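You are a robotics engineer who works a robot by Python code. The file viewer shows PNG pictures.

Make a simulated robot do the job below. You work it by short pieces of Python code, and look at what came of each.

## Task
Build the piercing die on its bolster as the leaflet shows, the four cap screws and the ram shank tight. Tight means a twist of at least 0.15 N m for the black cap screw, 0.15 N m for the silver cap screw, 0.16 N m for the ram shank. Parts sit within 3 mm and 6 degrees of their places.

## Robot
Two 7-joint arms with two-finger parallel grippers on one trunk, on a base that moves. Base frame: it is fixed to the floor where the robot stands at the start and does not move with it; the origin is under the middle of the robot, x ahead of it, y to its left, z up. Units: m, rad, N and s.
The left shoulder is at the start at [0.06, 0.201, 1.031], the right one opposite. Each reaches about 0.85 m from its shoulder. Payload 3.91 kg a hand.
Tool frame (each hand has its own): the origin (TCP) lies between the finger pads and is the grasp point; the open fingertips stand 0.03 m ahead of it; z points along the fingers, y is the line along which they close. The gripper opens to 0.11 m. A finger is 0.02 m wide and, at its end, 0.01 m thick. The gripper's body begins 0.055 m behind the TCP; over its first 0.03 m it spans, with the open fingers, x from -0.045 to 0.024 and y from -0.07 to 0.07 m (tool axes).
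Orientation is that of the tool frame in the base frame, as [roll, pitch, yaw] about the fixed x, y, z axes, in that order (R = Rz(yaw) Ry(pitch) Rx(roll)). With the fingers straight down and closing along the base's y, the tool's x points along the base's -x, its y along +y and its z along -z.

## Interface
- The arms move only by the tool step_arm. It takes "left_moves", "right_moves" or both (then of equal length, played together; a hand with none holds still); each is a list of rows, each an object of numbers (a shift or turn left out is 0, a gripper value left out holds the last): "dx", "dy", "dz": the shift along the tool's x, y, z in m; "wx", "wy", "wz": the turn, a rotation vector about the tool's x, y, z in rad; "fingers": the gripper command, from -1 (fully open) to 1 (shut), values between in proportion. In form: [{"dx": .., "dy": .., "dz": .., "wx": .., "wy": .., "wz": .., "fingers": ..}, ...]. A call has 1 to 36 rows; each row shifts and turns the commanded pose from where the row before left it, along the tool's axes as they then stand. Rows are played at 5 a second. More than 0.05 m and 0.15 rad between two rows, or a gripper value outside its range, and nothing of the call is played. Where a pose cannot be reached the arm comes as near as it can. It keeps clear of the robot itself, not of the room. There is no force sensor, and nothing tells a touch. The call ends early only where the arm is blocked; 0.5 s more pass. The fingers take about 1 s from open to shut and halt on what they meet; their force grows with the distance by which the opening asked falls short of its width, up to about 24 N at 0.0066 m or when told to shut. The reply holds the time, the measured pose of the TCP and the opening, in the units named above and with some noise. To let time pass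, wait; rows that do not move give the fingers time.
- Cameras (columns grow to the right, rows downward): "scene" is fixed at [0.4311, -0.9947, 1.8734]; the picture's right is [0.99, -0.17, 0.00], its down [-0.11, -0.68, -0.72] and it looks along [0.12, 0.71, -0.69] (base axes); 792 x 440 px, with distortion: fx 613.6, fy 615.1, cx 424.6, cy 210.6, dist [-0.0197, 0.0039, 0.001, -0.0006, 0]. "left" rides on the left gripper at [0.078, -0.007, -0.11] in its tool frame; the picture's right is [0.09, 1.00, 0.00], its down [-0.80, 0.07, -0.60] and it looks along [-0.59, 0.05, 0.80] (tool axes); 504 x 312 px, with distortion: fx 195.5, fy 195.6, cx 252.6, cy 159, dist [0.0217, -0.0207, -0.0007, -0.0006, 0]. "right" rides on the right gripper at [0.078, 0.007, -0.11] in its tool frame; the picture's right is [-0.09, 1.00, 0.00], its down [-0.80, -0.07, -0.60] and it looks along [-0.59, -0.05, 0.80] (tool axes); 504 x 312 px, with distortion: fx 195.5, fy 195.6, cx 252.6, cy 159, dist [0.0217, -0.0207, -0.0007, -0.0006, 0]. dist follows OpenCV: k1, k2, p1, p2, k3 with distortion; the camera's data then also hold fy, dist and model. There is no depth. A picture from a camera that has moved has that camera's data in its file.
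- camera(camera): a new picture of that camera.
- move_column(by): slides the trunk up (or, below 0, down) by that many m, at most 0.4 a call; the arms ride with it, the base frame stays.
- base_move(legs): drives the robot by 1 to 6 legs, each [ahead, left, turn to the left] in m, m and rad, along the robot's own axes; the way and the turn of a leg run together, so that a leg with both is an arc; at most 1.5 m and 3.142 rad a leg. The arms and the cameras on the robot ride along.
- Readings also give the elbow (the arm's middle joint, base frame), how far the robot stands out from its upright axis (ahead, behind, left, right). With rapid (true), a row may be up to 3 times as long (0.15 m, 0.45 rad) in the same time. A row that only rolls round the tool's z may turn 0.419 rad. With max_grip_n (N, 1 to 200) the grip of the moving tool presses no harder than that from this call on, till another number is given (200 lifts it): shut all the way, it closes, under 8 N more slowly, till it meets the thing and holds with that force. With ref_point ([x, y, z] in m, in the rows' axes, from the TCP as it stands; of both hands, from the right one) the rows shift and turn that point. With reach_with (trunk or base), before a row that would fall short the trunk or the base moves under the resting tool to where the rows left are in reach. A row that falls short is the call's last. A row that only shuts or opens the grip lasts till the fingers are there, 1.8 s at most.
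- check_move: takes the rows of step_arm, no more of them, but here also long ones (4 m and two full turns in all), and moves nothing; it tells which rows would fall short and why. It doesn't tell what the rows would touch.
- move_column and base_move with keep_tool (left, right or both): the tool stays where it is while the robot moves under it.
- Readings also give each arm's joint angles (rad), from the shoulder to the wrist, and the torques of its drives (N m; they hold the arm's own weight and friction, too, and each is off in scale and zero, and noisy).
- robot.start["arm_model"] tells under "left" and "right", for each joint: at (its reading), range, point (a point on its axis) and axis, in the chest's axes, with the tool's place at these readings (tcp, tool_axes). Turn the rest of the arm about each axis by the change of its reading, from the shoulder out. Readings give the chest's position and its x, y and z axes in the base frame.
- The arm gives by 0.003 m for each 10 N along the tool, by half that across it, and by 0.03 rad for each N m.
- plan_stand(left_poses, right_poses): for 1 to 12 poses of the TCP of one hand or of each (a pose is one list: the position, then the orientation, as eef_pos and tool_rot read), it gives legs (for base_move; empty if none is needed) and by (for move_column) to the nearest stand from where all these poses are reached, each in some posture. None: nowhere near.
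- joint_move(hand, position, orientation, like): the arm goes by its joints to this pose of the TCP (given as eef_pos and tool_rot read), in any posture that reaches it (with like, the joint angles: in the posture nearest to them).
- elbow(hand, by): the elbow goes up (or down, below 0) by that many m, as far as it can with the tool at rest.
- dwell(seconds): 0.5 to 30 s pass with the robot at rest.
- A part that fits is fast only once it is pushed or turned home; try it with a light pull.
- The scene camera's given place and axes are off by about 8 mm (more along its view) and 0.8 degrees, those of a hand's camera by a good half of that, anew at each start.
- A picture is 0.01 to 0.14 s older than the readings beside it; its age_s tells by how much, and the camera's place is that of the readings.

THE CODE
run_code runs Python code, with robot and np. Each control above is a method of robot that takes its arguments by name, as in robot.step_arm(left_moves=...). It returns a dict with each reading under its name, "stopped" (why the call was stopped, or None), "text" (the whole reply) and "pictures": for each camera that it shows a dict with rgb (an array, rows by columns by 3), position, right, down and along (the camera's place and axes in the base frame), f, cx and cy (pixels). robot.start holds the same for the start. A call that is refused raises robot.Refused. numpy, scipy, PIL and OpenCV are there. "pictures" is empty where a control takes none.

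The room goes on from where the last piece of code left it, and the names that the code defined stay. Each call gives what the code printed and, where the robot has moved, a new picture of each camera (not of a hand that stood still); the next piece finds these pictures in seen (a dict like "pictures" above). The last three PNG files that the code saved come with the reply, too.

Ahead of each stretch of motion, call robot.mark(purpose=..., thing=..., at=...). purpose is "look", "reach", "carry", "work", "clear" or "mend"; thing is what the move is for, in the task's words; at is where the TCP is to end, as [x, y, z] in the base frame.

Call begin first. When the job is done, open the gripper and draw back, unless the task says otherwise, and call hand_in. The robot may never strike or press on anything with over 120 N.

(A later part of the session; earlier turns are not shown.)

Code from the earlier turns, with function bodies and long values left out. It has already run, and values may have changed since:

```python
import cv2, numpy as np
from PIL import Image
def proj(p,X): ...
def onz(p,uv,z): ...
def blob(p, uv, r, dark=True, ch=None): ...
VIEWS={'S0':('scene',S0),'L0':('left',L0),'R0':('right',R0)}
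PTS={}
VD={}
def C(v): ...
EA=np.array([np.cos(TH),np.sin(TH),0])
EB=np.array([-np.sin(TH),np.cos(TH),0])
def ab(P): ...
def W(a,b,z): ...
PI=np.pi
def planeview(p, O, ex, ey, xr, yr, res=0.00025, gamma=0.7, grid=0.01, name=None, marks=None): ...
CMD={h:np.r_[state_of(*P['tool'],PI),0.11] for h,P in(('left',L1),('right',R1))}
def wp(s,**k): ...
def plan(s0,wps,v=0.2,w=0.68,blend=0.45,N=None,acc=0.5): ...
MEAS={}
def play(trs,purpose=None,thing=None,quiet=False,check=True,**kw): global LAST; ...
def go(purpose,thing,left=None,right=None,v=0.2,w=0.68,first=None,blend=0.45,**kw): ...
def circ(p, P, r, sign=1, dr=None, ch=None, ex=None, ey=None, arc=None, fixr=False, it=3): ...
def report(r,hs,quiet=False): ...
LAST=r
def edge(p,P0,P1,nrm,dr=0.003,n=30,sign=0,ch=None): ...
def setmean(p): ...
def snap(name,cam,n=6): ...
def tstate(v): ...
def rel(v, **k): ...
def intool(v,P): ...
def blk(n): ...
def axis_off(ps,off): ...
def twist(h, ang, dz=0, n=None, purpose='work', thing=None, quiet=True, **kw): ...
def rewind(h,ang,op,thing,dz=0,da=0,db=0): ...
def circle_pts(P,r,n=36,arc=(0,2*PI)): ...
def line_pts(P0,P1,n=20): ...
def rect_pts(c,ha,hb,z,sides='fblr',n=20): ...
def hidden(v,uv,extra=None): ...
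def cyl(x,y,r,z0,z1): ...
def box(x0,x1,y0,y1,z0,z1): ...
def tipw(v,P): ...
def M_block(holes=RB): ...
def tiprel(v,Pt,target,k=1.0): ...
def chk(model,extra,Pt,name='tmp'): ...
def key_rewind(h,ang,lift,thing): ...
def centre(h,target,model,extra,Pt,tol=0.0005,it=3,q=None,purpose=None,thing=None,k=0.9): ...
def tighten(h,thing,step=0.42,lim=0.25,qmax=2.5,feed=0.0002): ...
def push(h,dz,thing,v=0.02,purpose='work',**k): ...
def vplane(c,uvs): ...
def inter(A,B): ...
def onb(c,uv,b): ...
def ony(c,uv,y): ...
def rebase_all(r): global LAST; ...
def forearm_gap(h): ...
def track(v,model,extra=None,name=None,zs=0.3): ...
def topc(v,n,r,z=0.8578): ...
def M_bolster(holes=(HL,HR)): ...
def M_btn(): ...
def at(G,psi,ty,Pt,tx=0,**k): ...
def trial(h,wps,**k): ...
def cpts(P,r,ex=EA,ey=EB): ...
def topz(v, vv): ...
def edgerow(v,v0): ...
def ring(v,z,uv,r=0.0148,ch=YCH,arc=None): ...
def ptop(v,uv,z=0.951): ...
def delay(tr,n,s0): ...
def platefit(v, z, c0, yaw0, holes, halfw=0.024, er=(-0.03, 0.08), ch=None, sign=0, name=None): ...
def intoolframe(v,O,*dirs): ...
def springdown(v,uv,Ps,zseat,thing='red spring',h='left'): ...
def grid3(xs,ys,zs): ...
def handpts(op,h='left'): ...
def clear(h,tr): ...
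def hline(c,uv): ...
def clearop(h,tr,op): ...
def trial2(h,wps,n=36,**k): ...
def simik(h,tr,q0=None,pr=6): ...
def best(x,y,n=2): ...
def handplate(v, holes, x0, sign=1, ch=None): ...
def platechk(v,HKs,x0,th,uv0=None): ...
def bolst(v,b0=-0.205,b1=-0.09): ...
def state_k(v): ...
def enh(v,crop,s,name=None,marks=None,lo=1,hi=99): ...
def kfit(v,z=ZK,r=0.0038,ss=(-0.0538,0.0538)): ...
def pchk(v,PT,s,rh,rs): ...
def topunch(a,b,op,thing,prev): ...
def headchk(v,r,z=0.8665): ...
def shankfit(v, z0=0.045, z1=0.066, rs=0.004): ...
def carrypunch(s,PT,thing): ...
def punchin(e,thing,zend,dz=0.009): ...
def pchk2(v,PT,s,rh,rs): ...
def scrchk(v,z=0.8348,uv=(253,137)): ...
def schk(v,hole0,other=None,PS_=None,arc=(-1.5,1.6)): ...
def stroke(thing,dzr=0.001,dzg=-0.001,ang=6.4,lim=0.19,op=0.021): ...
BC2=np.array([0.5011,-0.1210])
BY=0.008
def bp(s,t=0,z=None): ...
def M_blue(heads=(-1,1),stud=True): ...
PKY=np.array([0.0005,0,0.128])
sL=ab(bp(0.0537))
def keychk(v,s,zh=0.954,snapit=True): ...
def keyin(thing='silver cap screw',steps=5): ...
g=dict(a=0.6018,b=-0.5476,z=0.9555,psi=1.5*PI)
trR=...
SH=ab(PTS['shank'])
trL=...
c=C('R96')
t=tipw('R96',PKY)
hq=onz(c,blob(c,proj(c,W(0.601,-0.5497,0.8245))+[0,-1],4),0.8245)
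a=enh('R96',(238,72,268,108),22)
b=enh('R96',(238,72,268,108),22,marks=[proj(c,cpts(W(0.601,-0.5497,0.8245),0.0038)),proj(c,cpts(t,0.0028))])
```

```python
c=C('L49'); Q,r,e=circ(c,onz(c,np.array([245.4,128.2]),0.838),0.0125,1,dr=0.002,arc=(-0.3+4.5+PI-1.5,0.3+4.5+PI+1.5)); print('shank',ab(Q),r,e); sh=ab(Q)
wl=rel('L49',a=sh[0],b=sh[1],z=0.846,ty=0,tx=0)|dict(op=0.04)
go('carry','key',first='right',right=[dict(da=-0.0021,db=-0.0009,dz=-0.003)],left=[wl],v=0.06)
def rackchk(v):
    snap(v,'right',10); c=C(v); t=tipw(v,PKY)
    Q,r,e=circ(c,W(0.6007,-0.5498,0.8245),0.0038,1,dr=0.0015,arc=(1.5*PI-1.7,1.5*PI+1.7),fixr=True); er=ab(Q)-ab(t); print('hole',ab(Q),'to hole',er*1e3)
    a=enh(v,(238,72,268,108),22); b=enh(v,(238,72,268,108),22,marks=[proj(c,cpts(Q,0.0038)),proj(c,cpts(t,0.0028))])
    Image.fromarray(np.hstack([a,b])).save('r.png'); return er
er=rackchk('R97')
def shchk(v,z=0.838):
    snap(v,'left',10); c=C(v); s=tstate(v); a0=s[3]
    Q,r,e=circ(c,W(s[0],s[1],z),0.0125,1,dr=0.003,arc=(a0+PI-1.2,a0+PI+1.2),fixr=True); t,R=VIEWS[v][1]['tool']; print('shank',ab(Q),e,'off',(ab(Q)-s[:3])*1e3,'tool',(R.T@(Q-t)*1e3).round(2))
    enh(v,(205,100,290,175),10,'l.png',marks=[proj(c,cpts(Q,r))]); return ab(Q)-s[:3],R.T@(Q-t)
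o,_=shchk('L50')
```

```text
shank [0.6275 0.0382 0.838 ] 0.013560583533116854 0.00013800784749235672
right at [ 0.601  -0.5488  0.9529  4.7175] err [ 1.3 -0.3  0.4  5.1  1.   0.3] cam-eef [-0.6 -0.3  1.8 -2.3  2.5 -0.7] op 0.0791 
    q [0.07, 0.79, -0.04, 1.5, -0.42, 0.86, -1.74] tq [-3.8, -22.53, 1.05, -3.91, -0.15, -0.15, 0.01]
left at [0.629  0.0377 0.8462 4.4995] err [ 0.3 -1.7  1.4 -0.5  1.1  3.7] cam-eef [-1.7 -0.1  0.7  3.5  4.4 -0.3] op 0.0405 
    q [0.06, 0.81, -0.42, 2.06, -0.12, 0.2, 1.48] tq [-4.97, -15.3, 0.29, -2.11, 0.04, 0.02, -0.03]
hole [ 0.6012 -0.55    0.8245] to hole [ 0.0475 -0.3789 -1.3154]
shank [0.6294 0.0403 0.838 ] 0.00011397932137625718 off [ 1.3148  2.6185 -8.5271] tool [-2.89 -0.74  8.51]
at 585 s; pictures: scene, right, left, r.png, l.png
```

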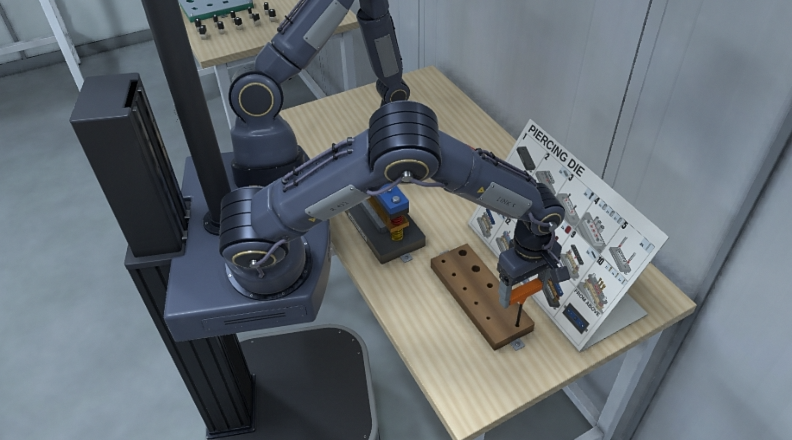

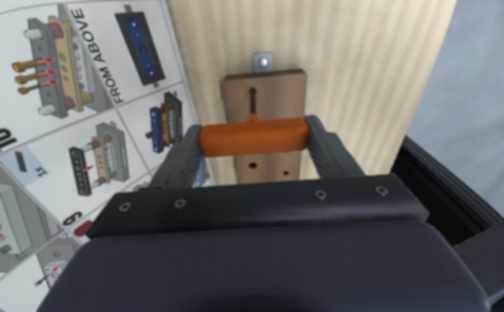

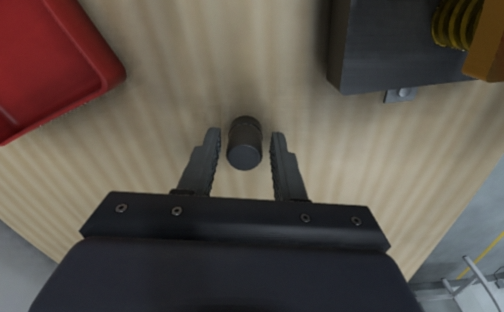

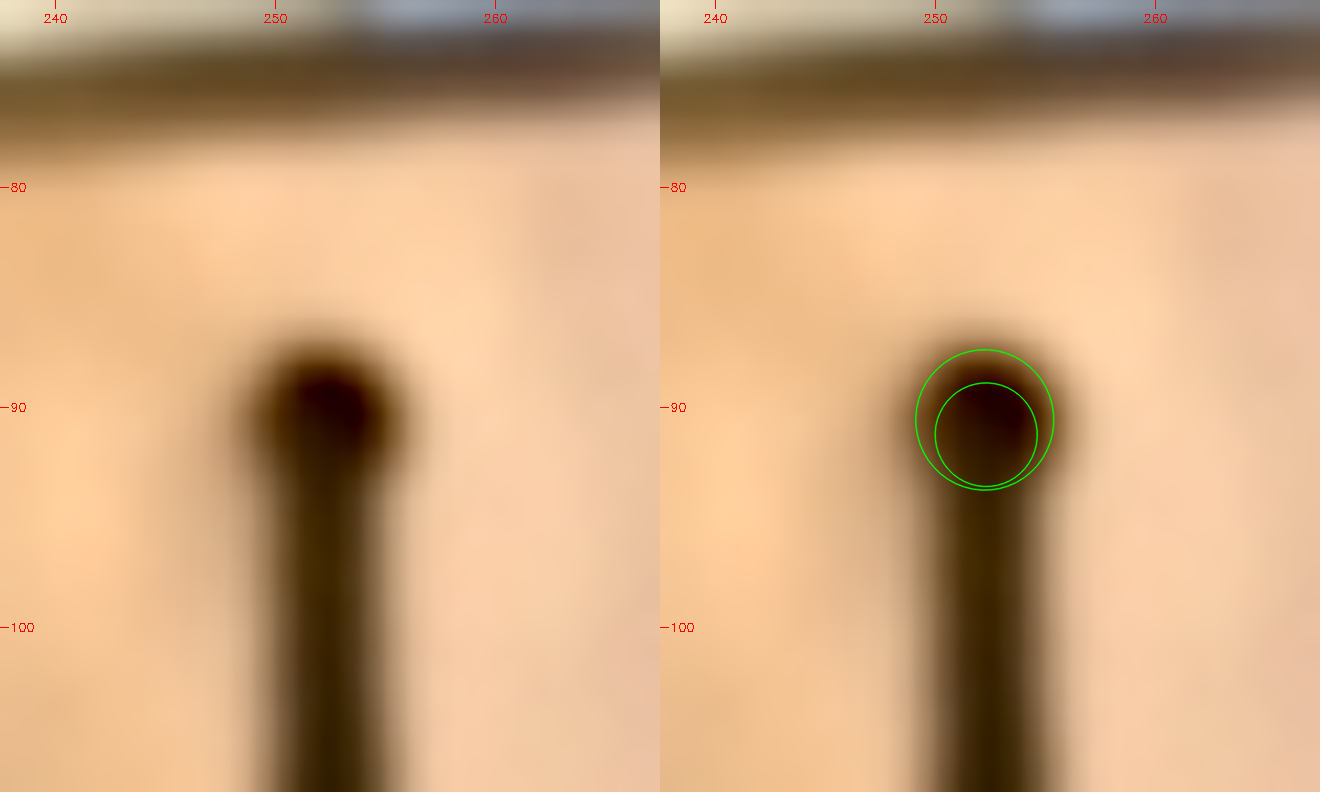

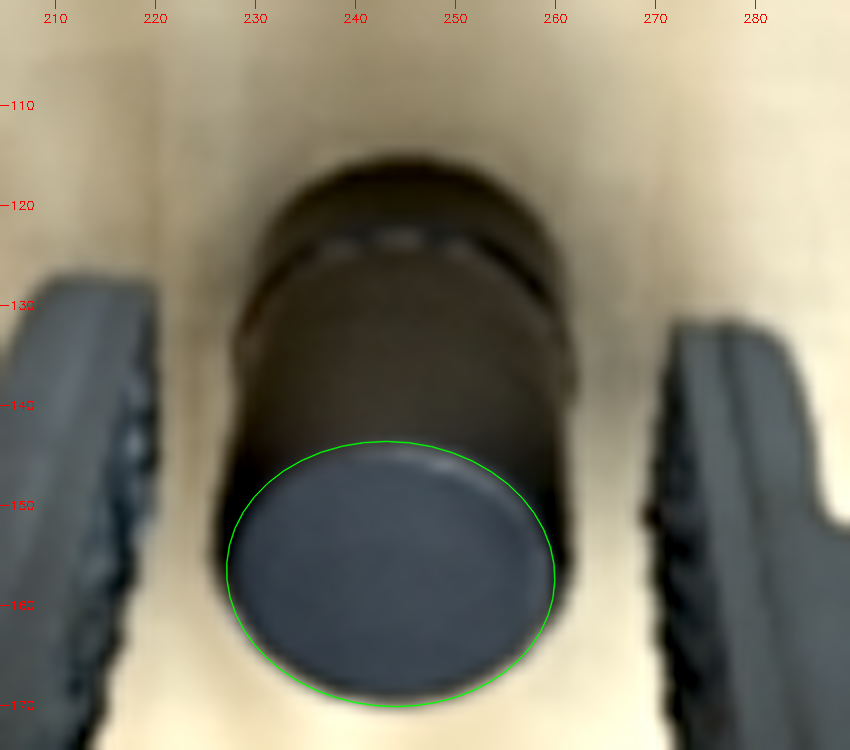

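```python
m=push('right',-0.008,'key',v=0.025,purpose='carry',db=-0.0003)
if m<-0.006: push('right',0.9280-MEAS['right'][2]-0.001,'key',v=0.04,purpose='carry')
for v in('L49','L50'):
    c=C(v); s=tstate(v); a0=s[3]; t,R=VIEWS[v][1]['tool']
    Q,r,e=circ(c,W(0.628,0.0385,0.837),0.0135,1,dr=0.002,arc=(a0+PI-1.9,a0+PI+1.9)); print(v,'top',ab(Q),r,e,(R.T@(Q-t)*1e3).round(2))
    Q2,r2,e=circ(c,W(0.628,0.0385,0.7985),0.015,1,dr=0.002,arc=(a0-1.3,a0+1.3)); print(v,'base',ab(Q2),r2,e,(R.T@(Q2-t)*1e3).round(2))
enh(v,(205,100,290,175),10,'l.png',marks=[proj(c,cpts(Q,r)),proj(c,cpts(Q2,r2))]);
```

```text
moved -5.4 of -8.0 pos [ 0.6003 -0.549   0.9475] err [ 0.6 -0.2  3.   5.1  1.   0.3] op 0.0791 tq [-3.98, -22.57, 0.97, -4.21, -0.14, -0.1, 0.08]
L49 top [0.6276 0.0387 0.837 ] 0.013687968459600502 0.0001635400996401838 [ 0.8  -0.91 49.21]
L49 base [0.6276 0.0382 0.7985] 0.01500797021382365 0.00012256189743345538 [ 1.44 -0.82 87.71]
L50 top [0.6292 0.0394 0.837 ] 0.013894474343883856 0.00024463664227758795 [-2.02 -0.69  9.51]
L50 base [0.6291 0.0382 0.7985] 0.014849506489583088 6.892126569593911e-05 [-1.   -0.85 48.02]
at 586 s; pictures: scene, right, l.png
```

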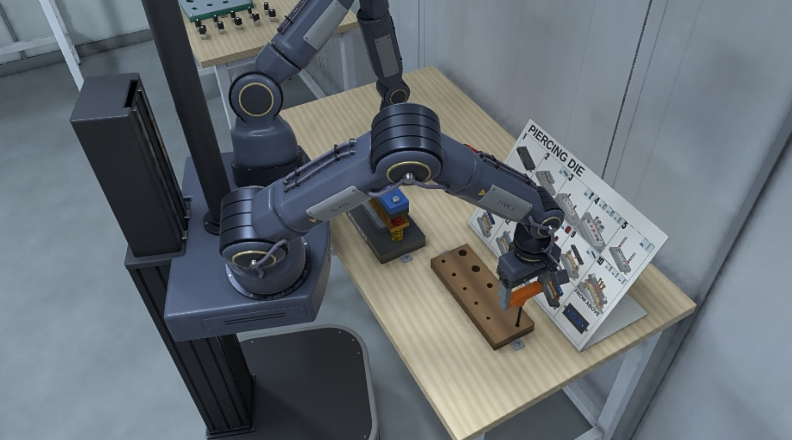

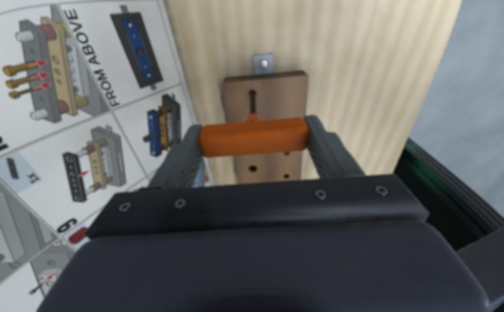

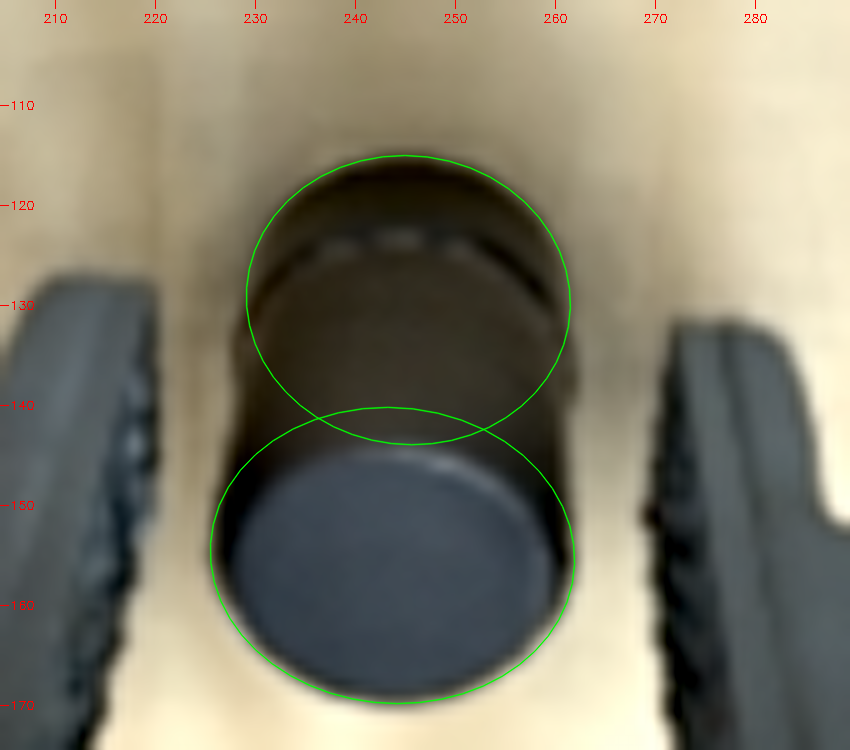

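```python
go('carry','key',first='right',right=[dict(z=0.9262)],left=[dict(da=0.0009,db=0.0009,op=0.036)],v=0.04)
robot.mark(purpose='reach',thing='ram shank',at=W(*CMD['left'][:3]).round(3).tolist())
play({'left':np.array([wp(CMD['left'],op=0)]),'right':np.array([wp(CMD['right'],op=0.096)])},check=False)
def shfit(v,zb=0.7985):
    snap(v,'left',10); c=C(v); s=tstate(v); a0=s[3]; t,R=VIEWS[v][1]['tool']
    Q2,r2,e=circ(c,W(s[0],s[1],zb),0.0149,1,dr=0.002,arc=(a0-0.9,a0+0.9),fixr=True); print(v,'base',ab(Q2),r2,e,(R.T@(Q2-t)*1e3).round(2))
    Q,r,e=circ(c,W(s[0],s[1],zb+0.0395),0.0137,1,dr=0.002,arc=(a0+PI-0.9,a0+PI+0.9),fixr=True); print(v,'top',ab(Q),r,e,(R.T@(Q-t)*1e3).round(2))
    enh(v,(205,100,290,175),10,'l.png',marks=[proj(c,cpts(Q,r)),proj(c,cpts(Q2,r2))]); return R.T@(Q2-t)
PSH=shfit('L51')
snap('R98','right',6); planeview(C('R98'),W(0,0,0.920),EA,-EB,(0.545,0.66),(0.525,0.575),res=0.0001,name='r.png',gamma=0.8);
```

```text
right at [ 0.6009 -0.5491  0.9311  4.7175] err [ 1.2 -0.3  4.9  5.1  1.   0.3] cam-eef [-0.6 -1.  -0.6 -0.8  3.1 -1.2] op 0.0791 
    q [0.07, 0.83, -0.08, 1.5, -0.41, 0.81, -1.75] tq [-3.55, -19.73, 0.54, -3.56, -0.17, -0.12, 0.06]
left at [0.6284 0.0381 0.8454 4.4995] err [-1.2 -2.2  0.6 -0.5  1.1  3.7] cam-eef [ 1.1 -0.1  1.6  2.8  2.7  0.7] op 0.0357 
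    q [0.06, 0.81, -0.42, 2.05, -0.12, 0.21, 1.48] tq [-4.7, -14.24, 0.52, -2.7, 0.07, -0.01, -0.02]
left at [0.6284 0.038  0.8457 4.5015] err [-1.2 -2.3  0.9  1.5  1.1  1.7] cam-eef [ 1.2 -0.1  1.6  1.6  1.7  1.8] op 0.0273 
    q [0.05, 0.81, -0.42, 2.05, -0.12, 0.21, 1.48] tq [-6.05, -14.02, 0.91, -2.78, 0.18, -0.15, 0.01]
right at [ 0.6    -0.5488  0.9296  4.7175] err [ 0.3  0.   3.4  5.1  1.  -1.7] cam-eef [ 0.9 -0.6  0.2 -1.4  3.8 -0.8] op 0.096 
    q [0.07, 0.84, -0.08, 1.5, -0.41, 0.81, -1.74] tq [-4.0, -23.38, 0.78, -3.48, -0.15, -0.15, 0.09]
L51 base [0.6289 0.037  0.7985] 0.0149 7.549133081240782e-05 [ 0.7  -0.19 47.99]
L51 top [0.629  0.0375 0.838 ] 0.0137 0.00021844876623753923 [ 0.45 -0.14  8.48]
at 588 s; pictures: scene, right, left, l.png, r.png
```

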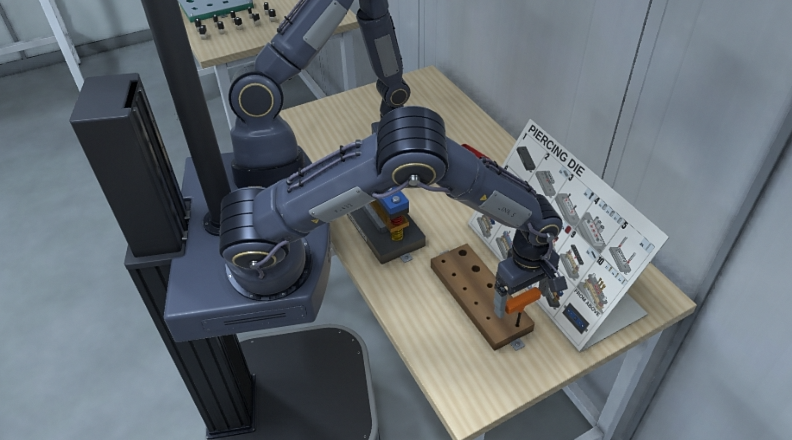

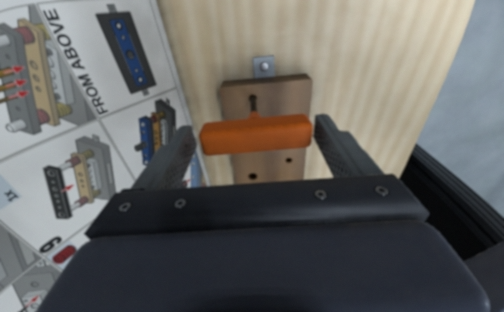

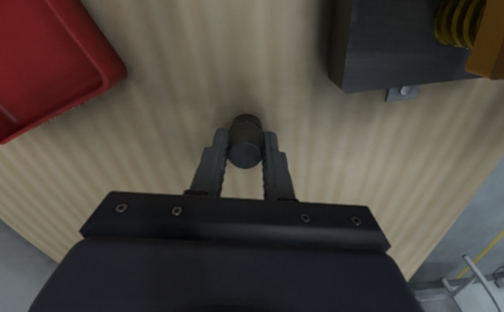

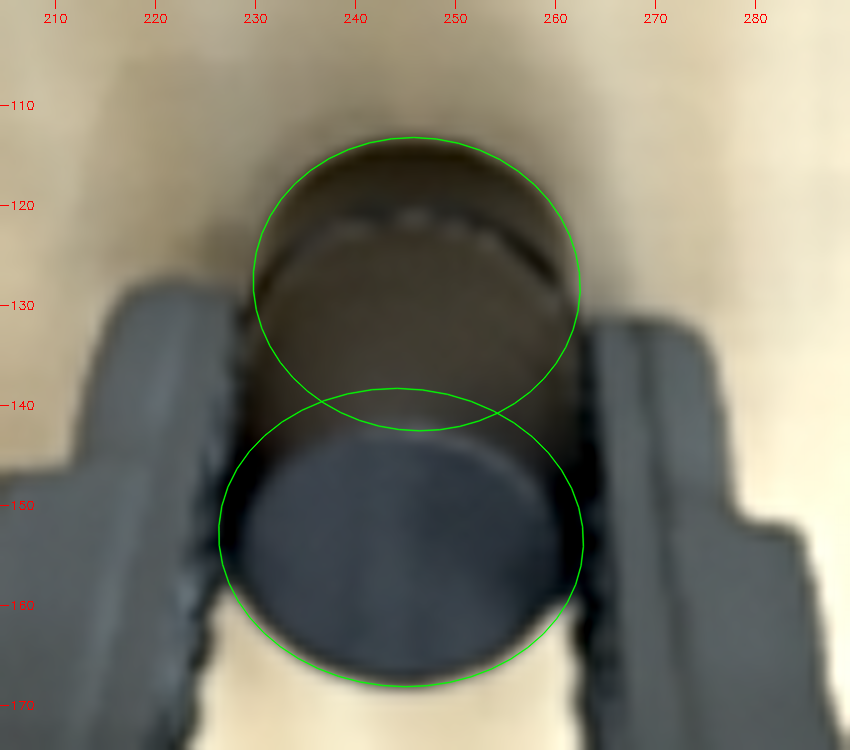

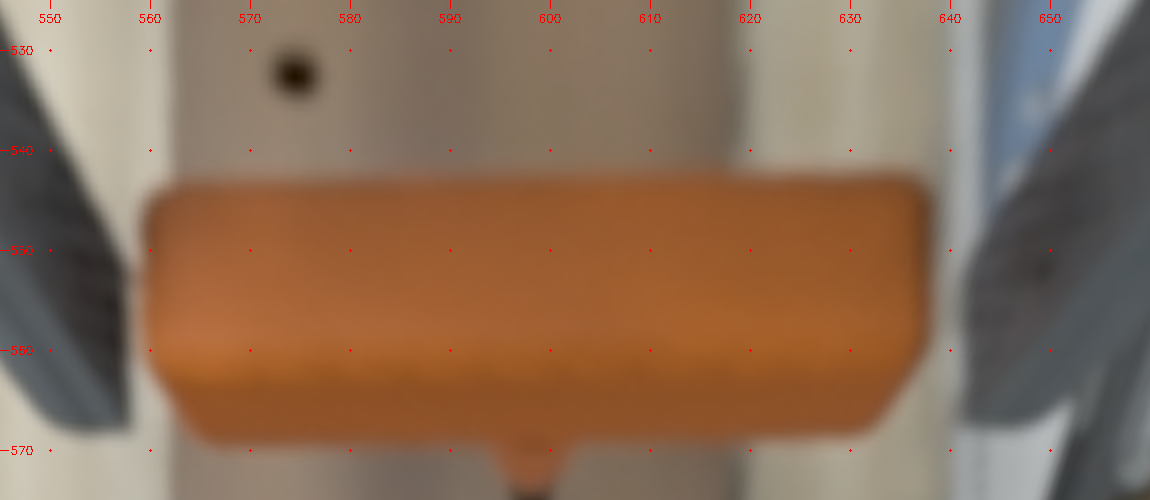

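```python
PSH=np.array([0.0006,-0.0002,0.048])
robot.mark(purpose='clear',thing='key',at=W(0.52,-0.56,1.05).round(3).tolist())
trR=plan(CMD['right'],[dict(z=1.0),dict(a=0.52,b=-0.56,z=1.05)],v=0.15)
g=dict(a=0.5026,b=-0.1182,z=0.9565+0.048+0.003,psi=4.5)
trL=plan(CMD['left'],[dict(z=0.95,da=-0.003),dict(a=0.57,b=-0.03,z=1.035),g|dict(z=1.032),g],v=0.17,blend=0.4); clearop('left',trL,0.027)
play({'left':trL,'right':trR},'carry','ram shank')
def studchk(v,snapit=True):
    if snapit: snap(v,'left',10)
    VD.pop(v,None); c=C(v); t=tipw(v,PSH)
    Q,r,e=circ(c,bp(-0.0537,0,0.954),0.0065,-1,dr=0.003,ch=[1,0.3,-0.3]); print('screw head',ab(Q),r,e)
    Qp,r,e=circ(c,bp(-0.0878,0,0.951),0.0068,-1,dr=0.003,ch=[1,0.3,-0.3]); print('pillar',ab(Qp),r,e)
    eo=[edge(c,bp(-0.075,sg*0.024),bp(-0.02,sg*0.024),EA,dr=0.003,sign=-sg,ch=[-1,0,1]) for sg in(-1,1)]; m=(eo[0]+eo[1])/2; print('edges',np.array(eo)*1e3)
    yaw=BY-(m[1]-m[0])/0.055
    st=ab(Q)+0.0537*np.array([-np.sin(BY),np.cos(BY),0]); st[2]=0.9565
    print('stud by screw',st,'a by edges %.4f'%(BC2[0]+m[1]+(m[1]-m[0])*0.3),'yaw %.4f'%yaw)
    er=st-ab(t); print('base',ab(t),'to stud',er*1e3)
    enh(v,(195,0,315,175),6,'l.png',marks=[proj(c,cpts(Q,0.0065)),proj(c,cpts(t,0.0149)),proj(c,cpts(W(*st),0.005))]); return er
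er=studchk('L52')
```

```text
min gaps mm leaflet,wall,table,pillars [205. 318.  23.  49.] at rows [0 0 0 8] of 13
left at [ 0.5016 -0.1208  1.009   4.4995] err [-1.  -2.6  1.5 -0.5  1.1  1.7] cam-eef [ 0.3 -0.6  1.6  2.6  0.7  1.4] op 0.027 
    q [-0.81, 0.41, -0.45, 2.31, -0.26, 0.61, 2.29] tq [-2.68, -7.53, 0.64, -5.97, -0.01, -0.17, -0.11]
right at [ 0.5239 -0.5627  1.0509  4.7175] err [ 3.9 -2.7  0.9  5.1  1.  -1.7] cam-eef [-0.1 -0.4  1.2  0.6  0.3  0.7] op 0.096 
    q [0.08, 0.44, -0.05, 1.7, -0.39, 0.99, -1.83] tq [-2.99, -16.97, 1.08, -4.54, -0.13, -0.06, 0.05]
screw head [ 0.5013 -0.1751  0.954 ] 0.006263454163221999 0.0002004497577503262
pillar [ 0.5018 -0.2085  0.951 ] 0.006934343929397439 0.00015827689538581578
edges [[ 0.0144  0.2261]
 [-0.0045  0.176 ]]
stud by screw [ 0.5008 -0.1214  0.9565] a by edges 0.5014 yaw 0.0044
base [ 0.5016 -0.122   0.9618] to stud [-0.7869  0.5977 -5.3245]
at 591 s; pictures: scene, right, left, l.png
```

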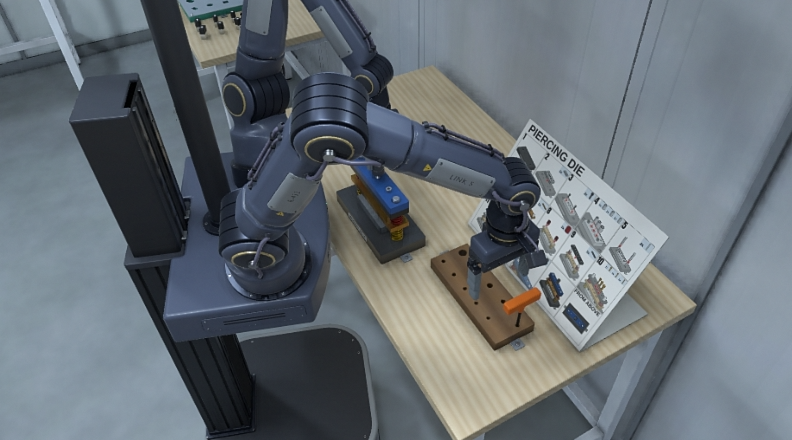

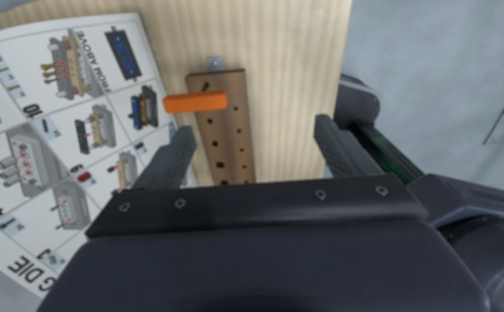

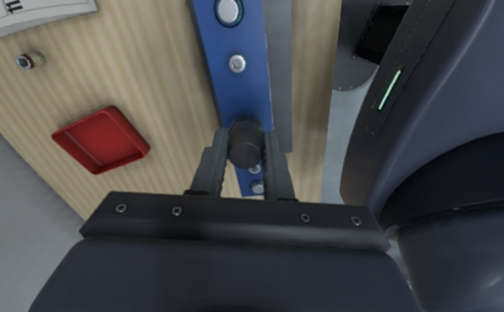

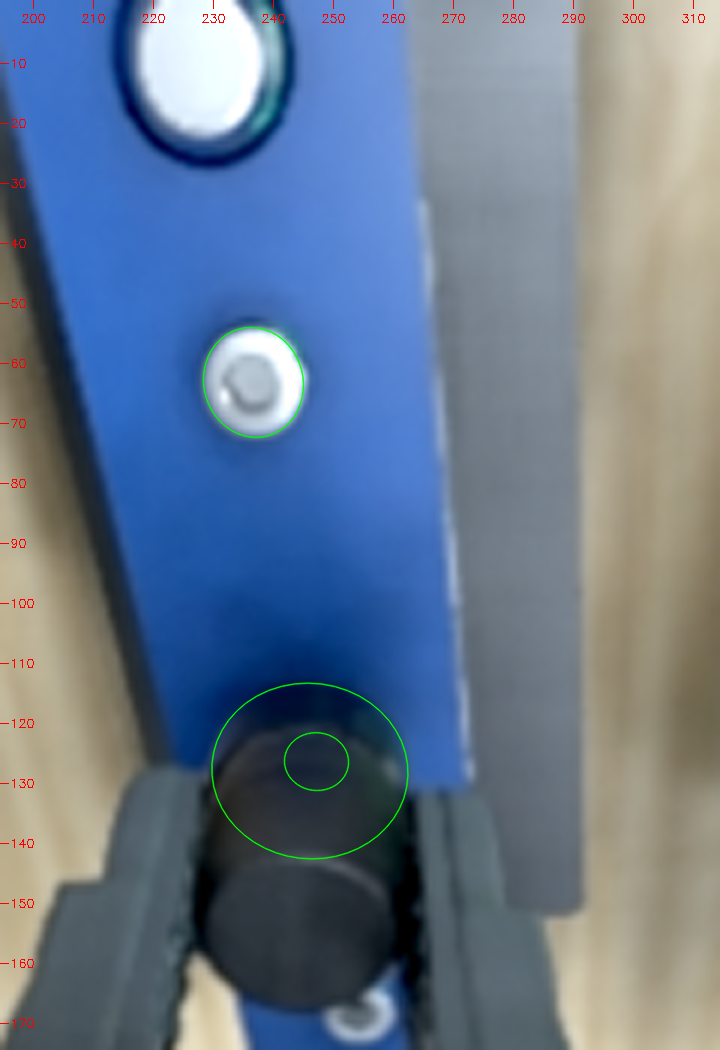

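```python
t0=LAST['left_joint torques']; print(t0)
m=push('left',-0.009,'ram shank',v=0.02,purpose='carry',da=-0.0004,db=0.0005)
er=studchk('L53')
```

```text
[-2.68, -7.53, 0.64, -5.97, -0.01, -0.17, -0.11]
moved -11.9 of -9.0 pos [ 0.502  -0.1197  0.9971] err [-0.2 -2.  -1.4 -0.5  1.1  3.7] op 0.0269 tq [-3.41, -8.87, 0.54, -5.6, -0.06, -0.08, 0.0]
screw head [ 0.5013 -0.1755  0.954 ] 0.006252435220489458 0.0001547488529584952
pillar [ 0.502  -0.2091  0.951 ] 0.0069809236445777245 0.0002974886534080966
edges [[ 0.1669  0.4275]
 [-0.2406  0.0005]]
stud by screw [ 0.5009 -0.1218  0.9565] a by edges 0.5014 yaw 0.0034
base [ 0.5015 -0.1212  0.9491] to stud [-0.5975 -0.5483  7.3605]
at 593 s; pictures: scene, left, l.png
```

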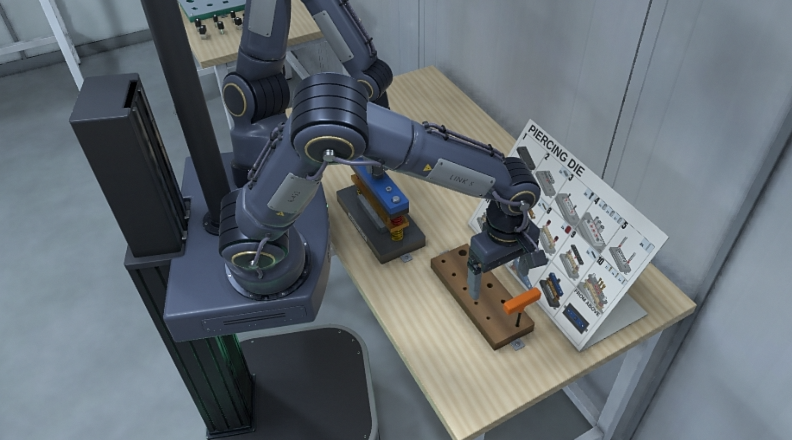

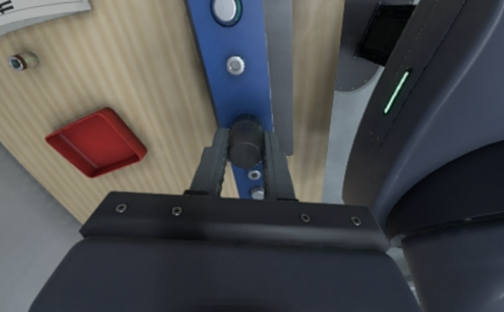

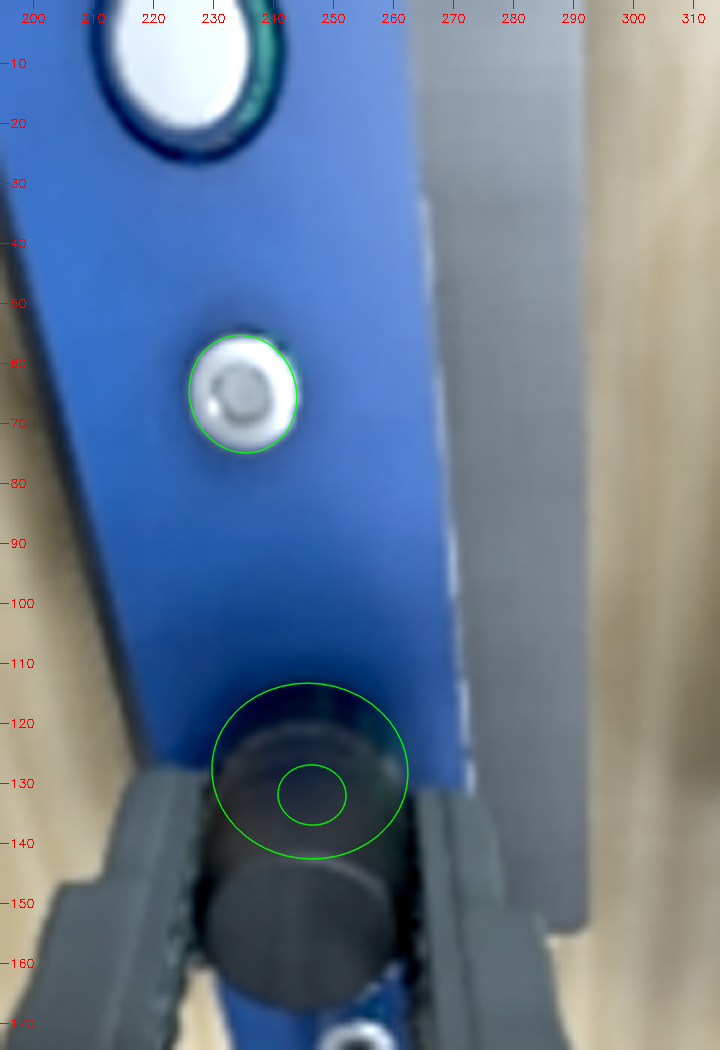

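```python
m=push('left',-0.003,'ram shank',v=0.02,da=-0.0003,db=-0.0003)
```

```text
moved 0.0 of -3.0 pos [ 0.5021 -0.1198  0.9971] err [ 0.2 -1.8  1.6 -0.5  1.1  3.7] op 0.0269 tq [-1.85, -6.03, 0.44, -4.78, -0.09, 0.04, -0.07]
at 593 s; pictures: scene
```

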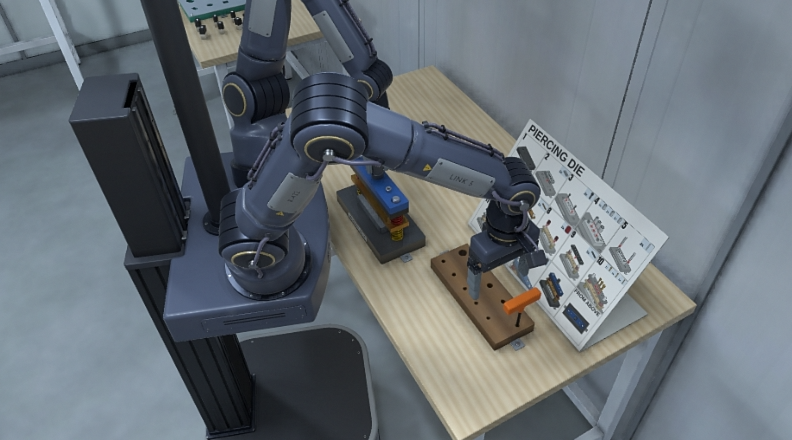

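```python
for i in range(3):
    r=twist('left',1.8,thing='ram shank')
    if abs(r['left_joint torques'][6])>0.25: break
snap('L54','left',8); print(tstate('L54'),r['left_joint angles']); enh('L54',(205,100,290,175),10,'l.png');
```

```text
psi 2.70 pos [ 0.5033 -0.1207  0.9972] err [ 1.4 -2.7  1.7  3.3 -0.9  3.9] op 0.0269 q7 0.773 tq [-2.71, -7.42, 0.75, -3.07, -0.24, 0.59, -0.12]
psi 0.90 pos [ 0.4997 -0.1202  0.9956] err [-2.2 -2.2  0.1 -3.7 -0.9  0.7] op 0.027 q7 -0.836 tq [-2.62, -11.79, 1.12, -5.77, -0.73, 0.87, -0.17]
psi -0.90 pos [ 0.5015 -0.1187  0.9966] err [-0.4 -0.7  1.1  2.3 -2.9  3.7] op 0.027 q7 -2.47 tq [-3.57, -11.4, 3.86, -6.36, -0.57, -0.58, -0.13]
[ 0.5015 -0.1193  0.9974 -0.8961  0.0002 -0.0013] [0.222, 0.511, 0.717, 2.323, -0.925, 0.843, -2.47]
at 598 s; pictures: scene, left, l.png
```

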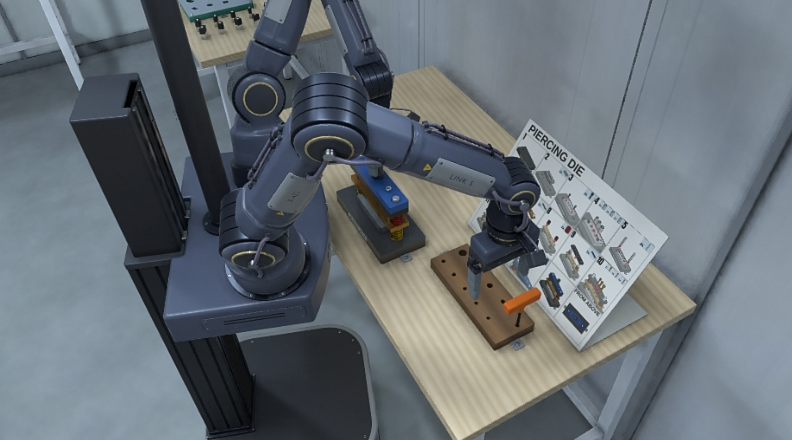

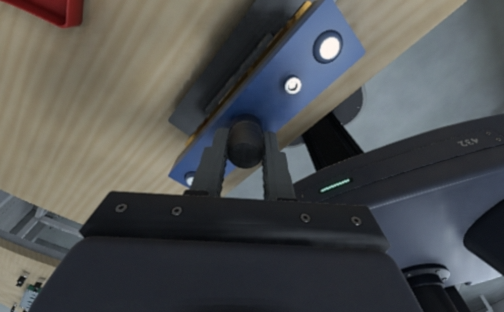

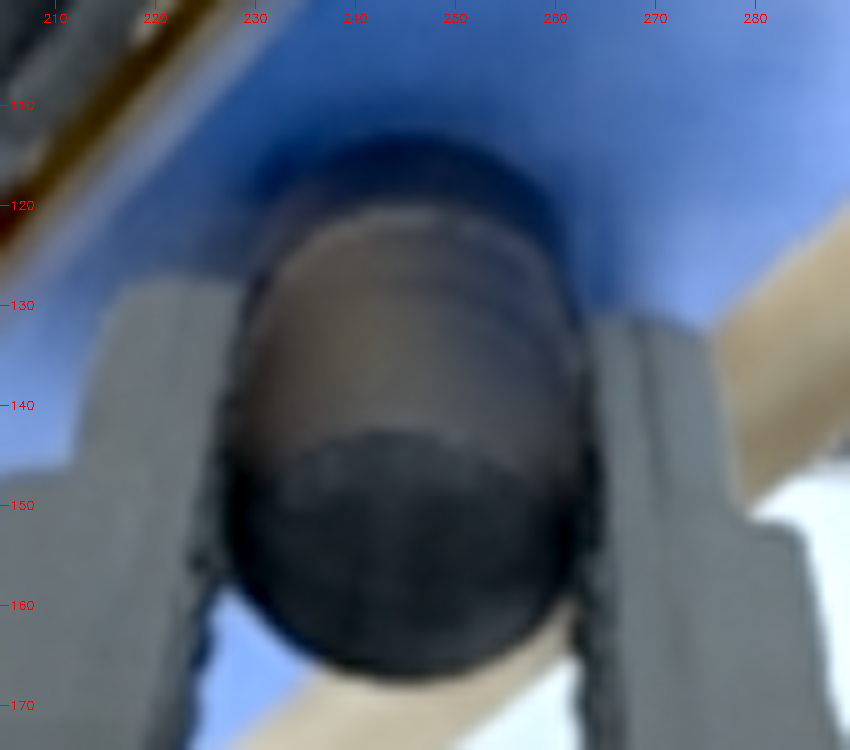

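```python
def lstroke(thing,dzg=0.0,ang=5.85,lim=0.25,op=0.037,top=4.6):
    h='left'; a=top-CMD[h][3]
    s=wp(CMD[h],op=op); n=int(np.ceil(a/0.4))
    tr=[s,s]+[wp(s,dpsi=a*(i+1)/n) for i in range(n)]
    play({h:np.array(tr+[wp(tr[-1],dz=dzg),wp(tr[-1],dz=dzg,op=0.0)])},'work',thing,quiet=True); print('regrip',LAST['left_opening'],MEAS[h][:3],LAST['left_joint torques'])
    if not 0.0255<LAST['left_opening']<0.0285: raise RuntimeError('grip')
    for i in range(3):
        r=twist(h,ang/3,thing=thing)
        if abs(r['left_joint torques'][6])>lim: return True
    return False
done=lstroke('ram shank',dzg=0.0)
snap('L55','left',8); print(done,tstate('L55')); enh('L55',(205,100,290,175),10,'l.png');
```

```text
regrip 0.0269 [ 0.5011 -0.12    0.9974] [-2.14, -7.92, -0.02, -6.25, -0.24, -0.25, -0.08]
psi 2.65 pos [ 0.5015 -0.1207  0.9962] err [-0.4 -2.7  0.7 -3.7  3.1  4.9] op 0.0269 q7 0.719 tq [-2.45, -9.19, 1.23, -6.35, -0.64, -0.23, -0.12]
psi 0.69 pos [ 0.502  -0.1206  0.9957] err [ 0.1 -2.6  0.2 -7.7  2.1  2.7] op 0.0269 q7 -1.025 tq [-3.4, -9.21, 3.16, -6.32, -0.23, -0.88, -0.1]
psi -1.26 pos [ 0.5017 -0.1207  0.9953] err [-0.2 -2.7 -0.2 -5.7  1.1  0.7] op 0.0269 q7 -2.8 tq [-3.37, -11.23, 3.91, -5.41, -0.15, 0.08, -0.06]
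False [ 0.5017 -0.1208  0.996  -1.2556  0.0051 -0.0038]
at 607 s; pictures: scene, left, l.png
```

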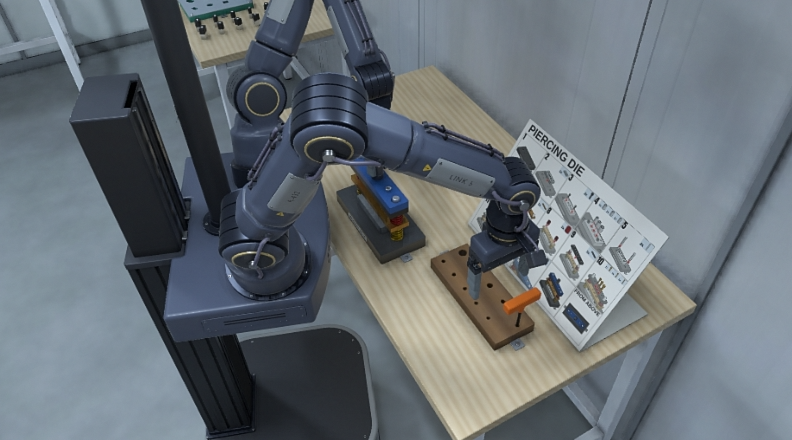

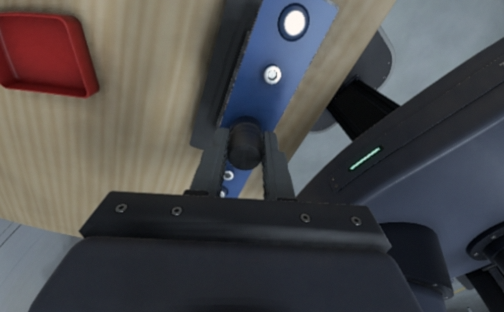

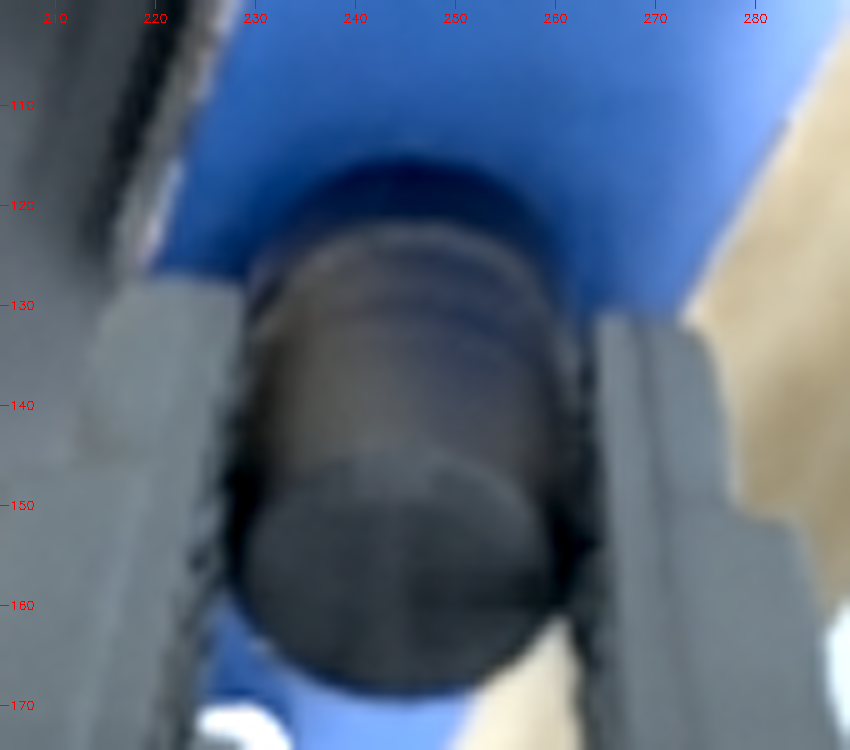

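```python
done=lstroke('ram shank',dzg=-0.0005)
snap('L56','left',8); print(done,tstate('L56')); enh('L56',(205,100,290,175),10,'l.png');
```

```text
regrip 0.0269 [ 0.5013 -0.1206  0.9956] [-2.51, -8.08, 0.74, -5.72, 0.01, -0.08, -0.13]
psi 2.64 pos [ 0.5012 -0.1194  0.9949] err [-0.7 -1.4 -0.1 -5.7  1.1  2.7] op 0.0269 q7 0.73 tq [-2.31, -9.38, 1.36, -6.22, -0.62, -0.38, -0.1]
psi 0.70 pos [ 0.5013 -0.1195  0.9943] err [-0.6 -1.5 -0.7  0.3  0.1  2.7] op 0.0269 q7 -0.997 tq [-3.36, -10.9, 3.12, -6.95, -0.3, -0.49, -0.1]
psi -1.26 pos [ 0.5013 -0.1199  0.9945] err [-0.6 -1.9 -0.5 -5.7  2.1  2.7] op 0.0269 q7 -2.784 tq [-2.82, -11.92, 3.04, -3.16, 0.2, 1.32, -0.1]
False [ 0.5004 -0.1206  0.9946 -1.2541  0.0064 -0.0017]
at 616 s; pictures: scene, l.png
```

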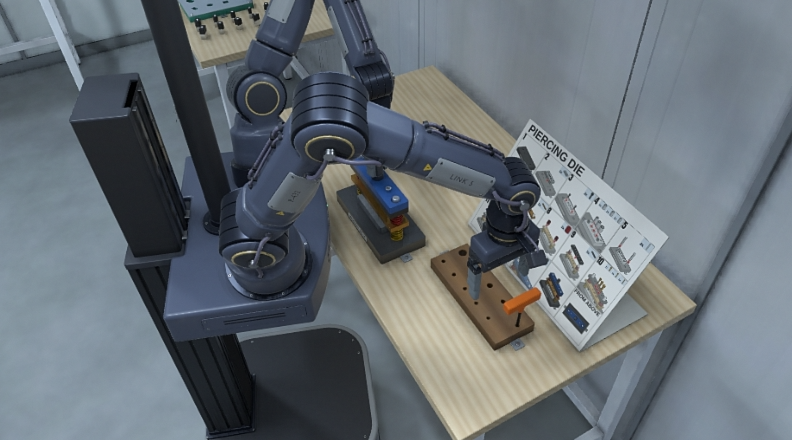

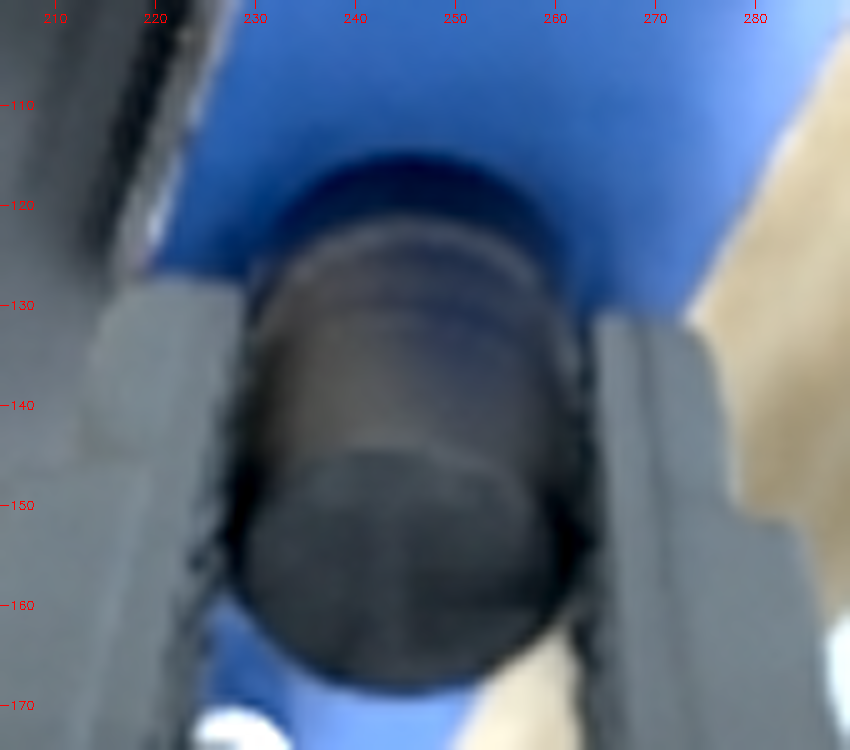

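```python
def lstroke2(thing,dzg=0.0,n=6,ang=5.85,lim=0.25,op=0.037,top=4.6):
    h='left'; a=top-CMD[h][3]
    s=wp(CMD[h],op=op); k=int(np.ceil(a/0.4))
    tr=[s,s]+[wp(s,dpsi=a*(i+1)/k) for i in range(k)]
    play({h:np.array(tr+[wp(tr[-1],dz=dzg),wp(tr[-1],dz=dzg,op=0.0)])},'work',thing,quiet=True); print('regrip',LAST['left_opening'],MEAS[h][:3],LAST['left_joint torques'])
    if not 0.0255<LAST['left_opening']<0.0285: raise RuntimeError('grip')
    for i in range(n):
        r=twist(h,ang/n,thing=thing)
        if abs(r['left_joint torques'][6])>lim: return True
    return False
done=lstroke2('ram shank',dzg=-0.0005,n=5)
snap('L57','left',8); print(done,tstate('L57')); enh('L57',(205,100,290,175),10,'l.png');
```

```text
regrip 0.0269 [ 0.5013 -0.1206  0.9972] [-2.81, -7.83, 0.24, -6.09, -0.16, -0.37, -0.08]
psi 3.43 pos [ 0.4996 -0.1203  0.9956] err [-2.3 -2.3  1.1  1.5 -2.9 -0.3] op 0.0269 q7 1.417 tq [-3.04, -8.25, 1.3, -5.35, -0.1, -0.47, -0.12]
psi 2.27 pos [ 0.5026 -0.1204  0.9952] err [ 0.7 -2.4  0.7  6.3 -5.9  2.7] op 0.0276 q7 0.414 tq [-2.9, -8.45, 1.14, -4.45, -0.6, 1.05, -0.41]
True [ 0.5024 -0.1207  0.9961  2.2654 -0.0018 -0.0016]
at 624 s; pictures: scene, left, l.png
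```

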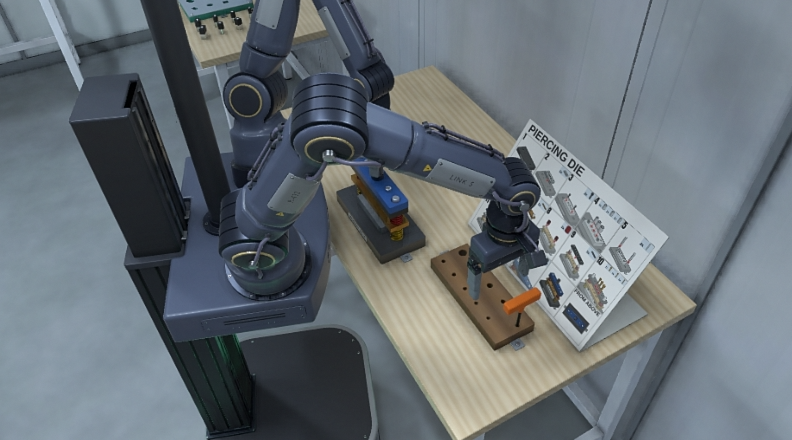

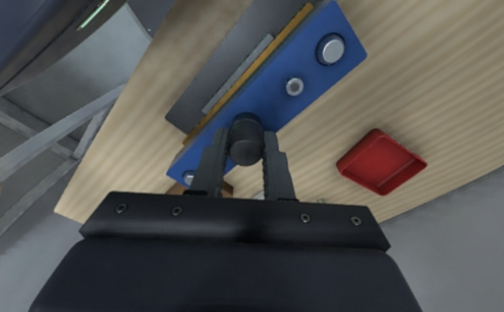

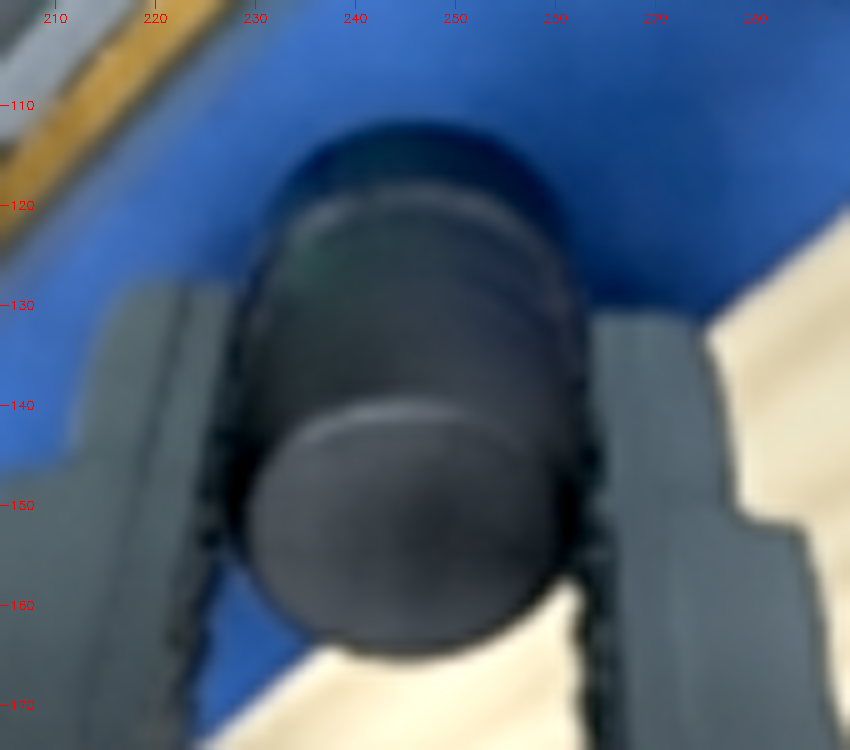

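```python
for i in range(2): r=twist('left',0.2,n=3,thing='ram shank')
print([robot.camera(camera='left')['left_joint torques'][6] for i in range(6)])
```

```text
psi 2.07 pos [ 0.5022 -0.12    0.9951] err [ 0.3 -2.   0.6 11.3 -1.9  1.7] op 0.0276 q7 0.239 tq [-2.6, -9.47, 1.64, -4.32, -0.68, 0.63, -0.54]
psi 1.86 pos [ 0.501  -0.1194  0.996 ] err [-0.9 -1.4  1.5  2.3  1.1 -1.3] op 0.0272 q7 0.059 tq [-3.59, -9.18, 1.92, -4.39, -0.18, 0.02, -0.23]
Traceback (most recent call last):
  File "code211", line 2, in <module>
    print([robot.camera(camera='left')['left_joint torques'][6] for i in range(6)])
           ~~~~~~~~~~~~~~~~~~~~~~~~~~~^^^^^^^^^^^^^^^^^^^^^^
KeyError: 'left_joint torques'
at 626 s; pictures: scene, left
```

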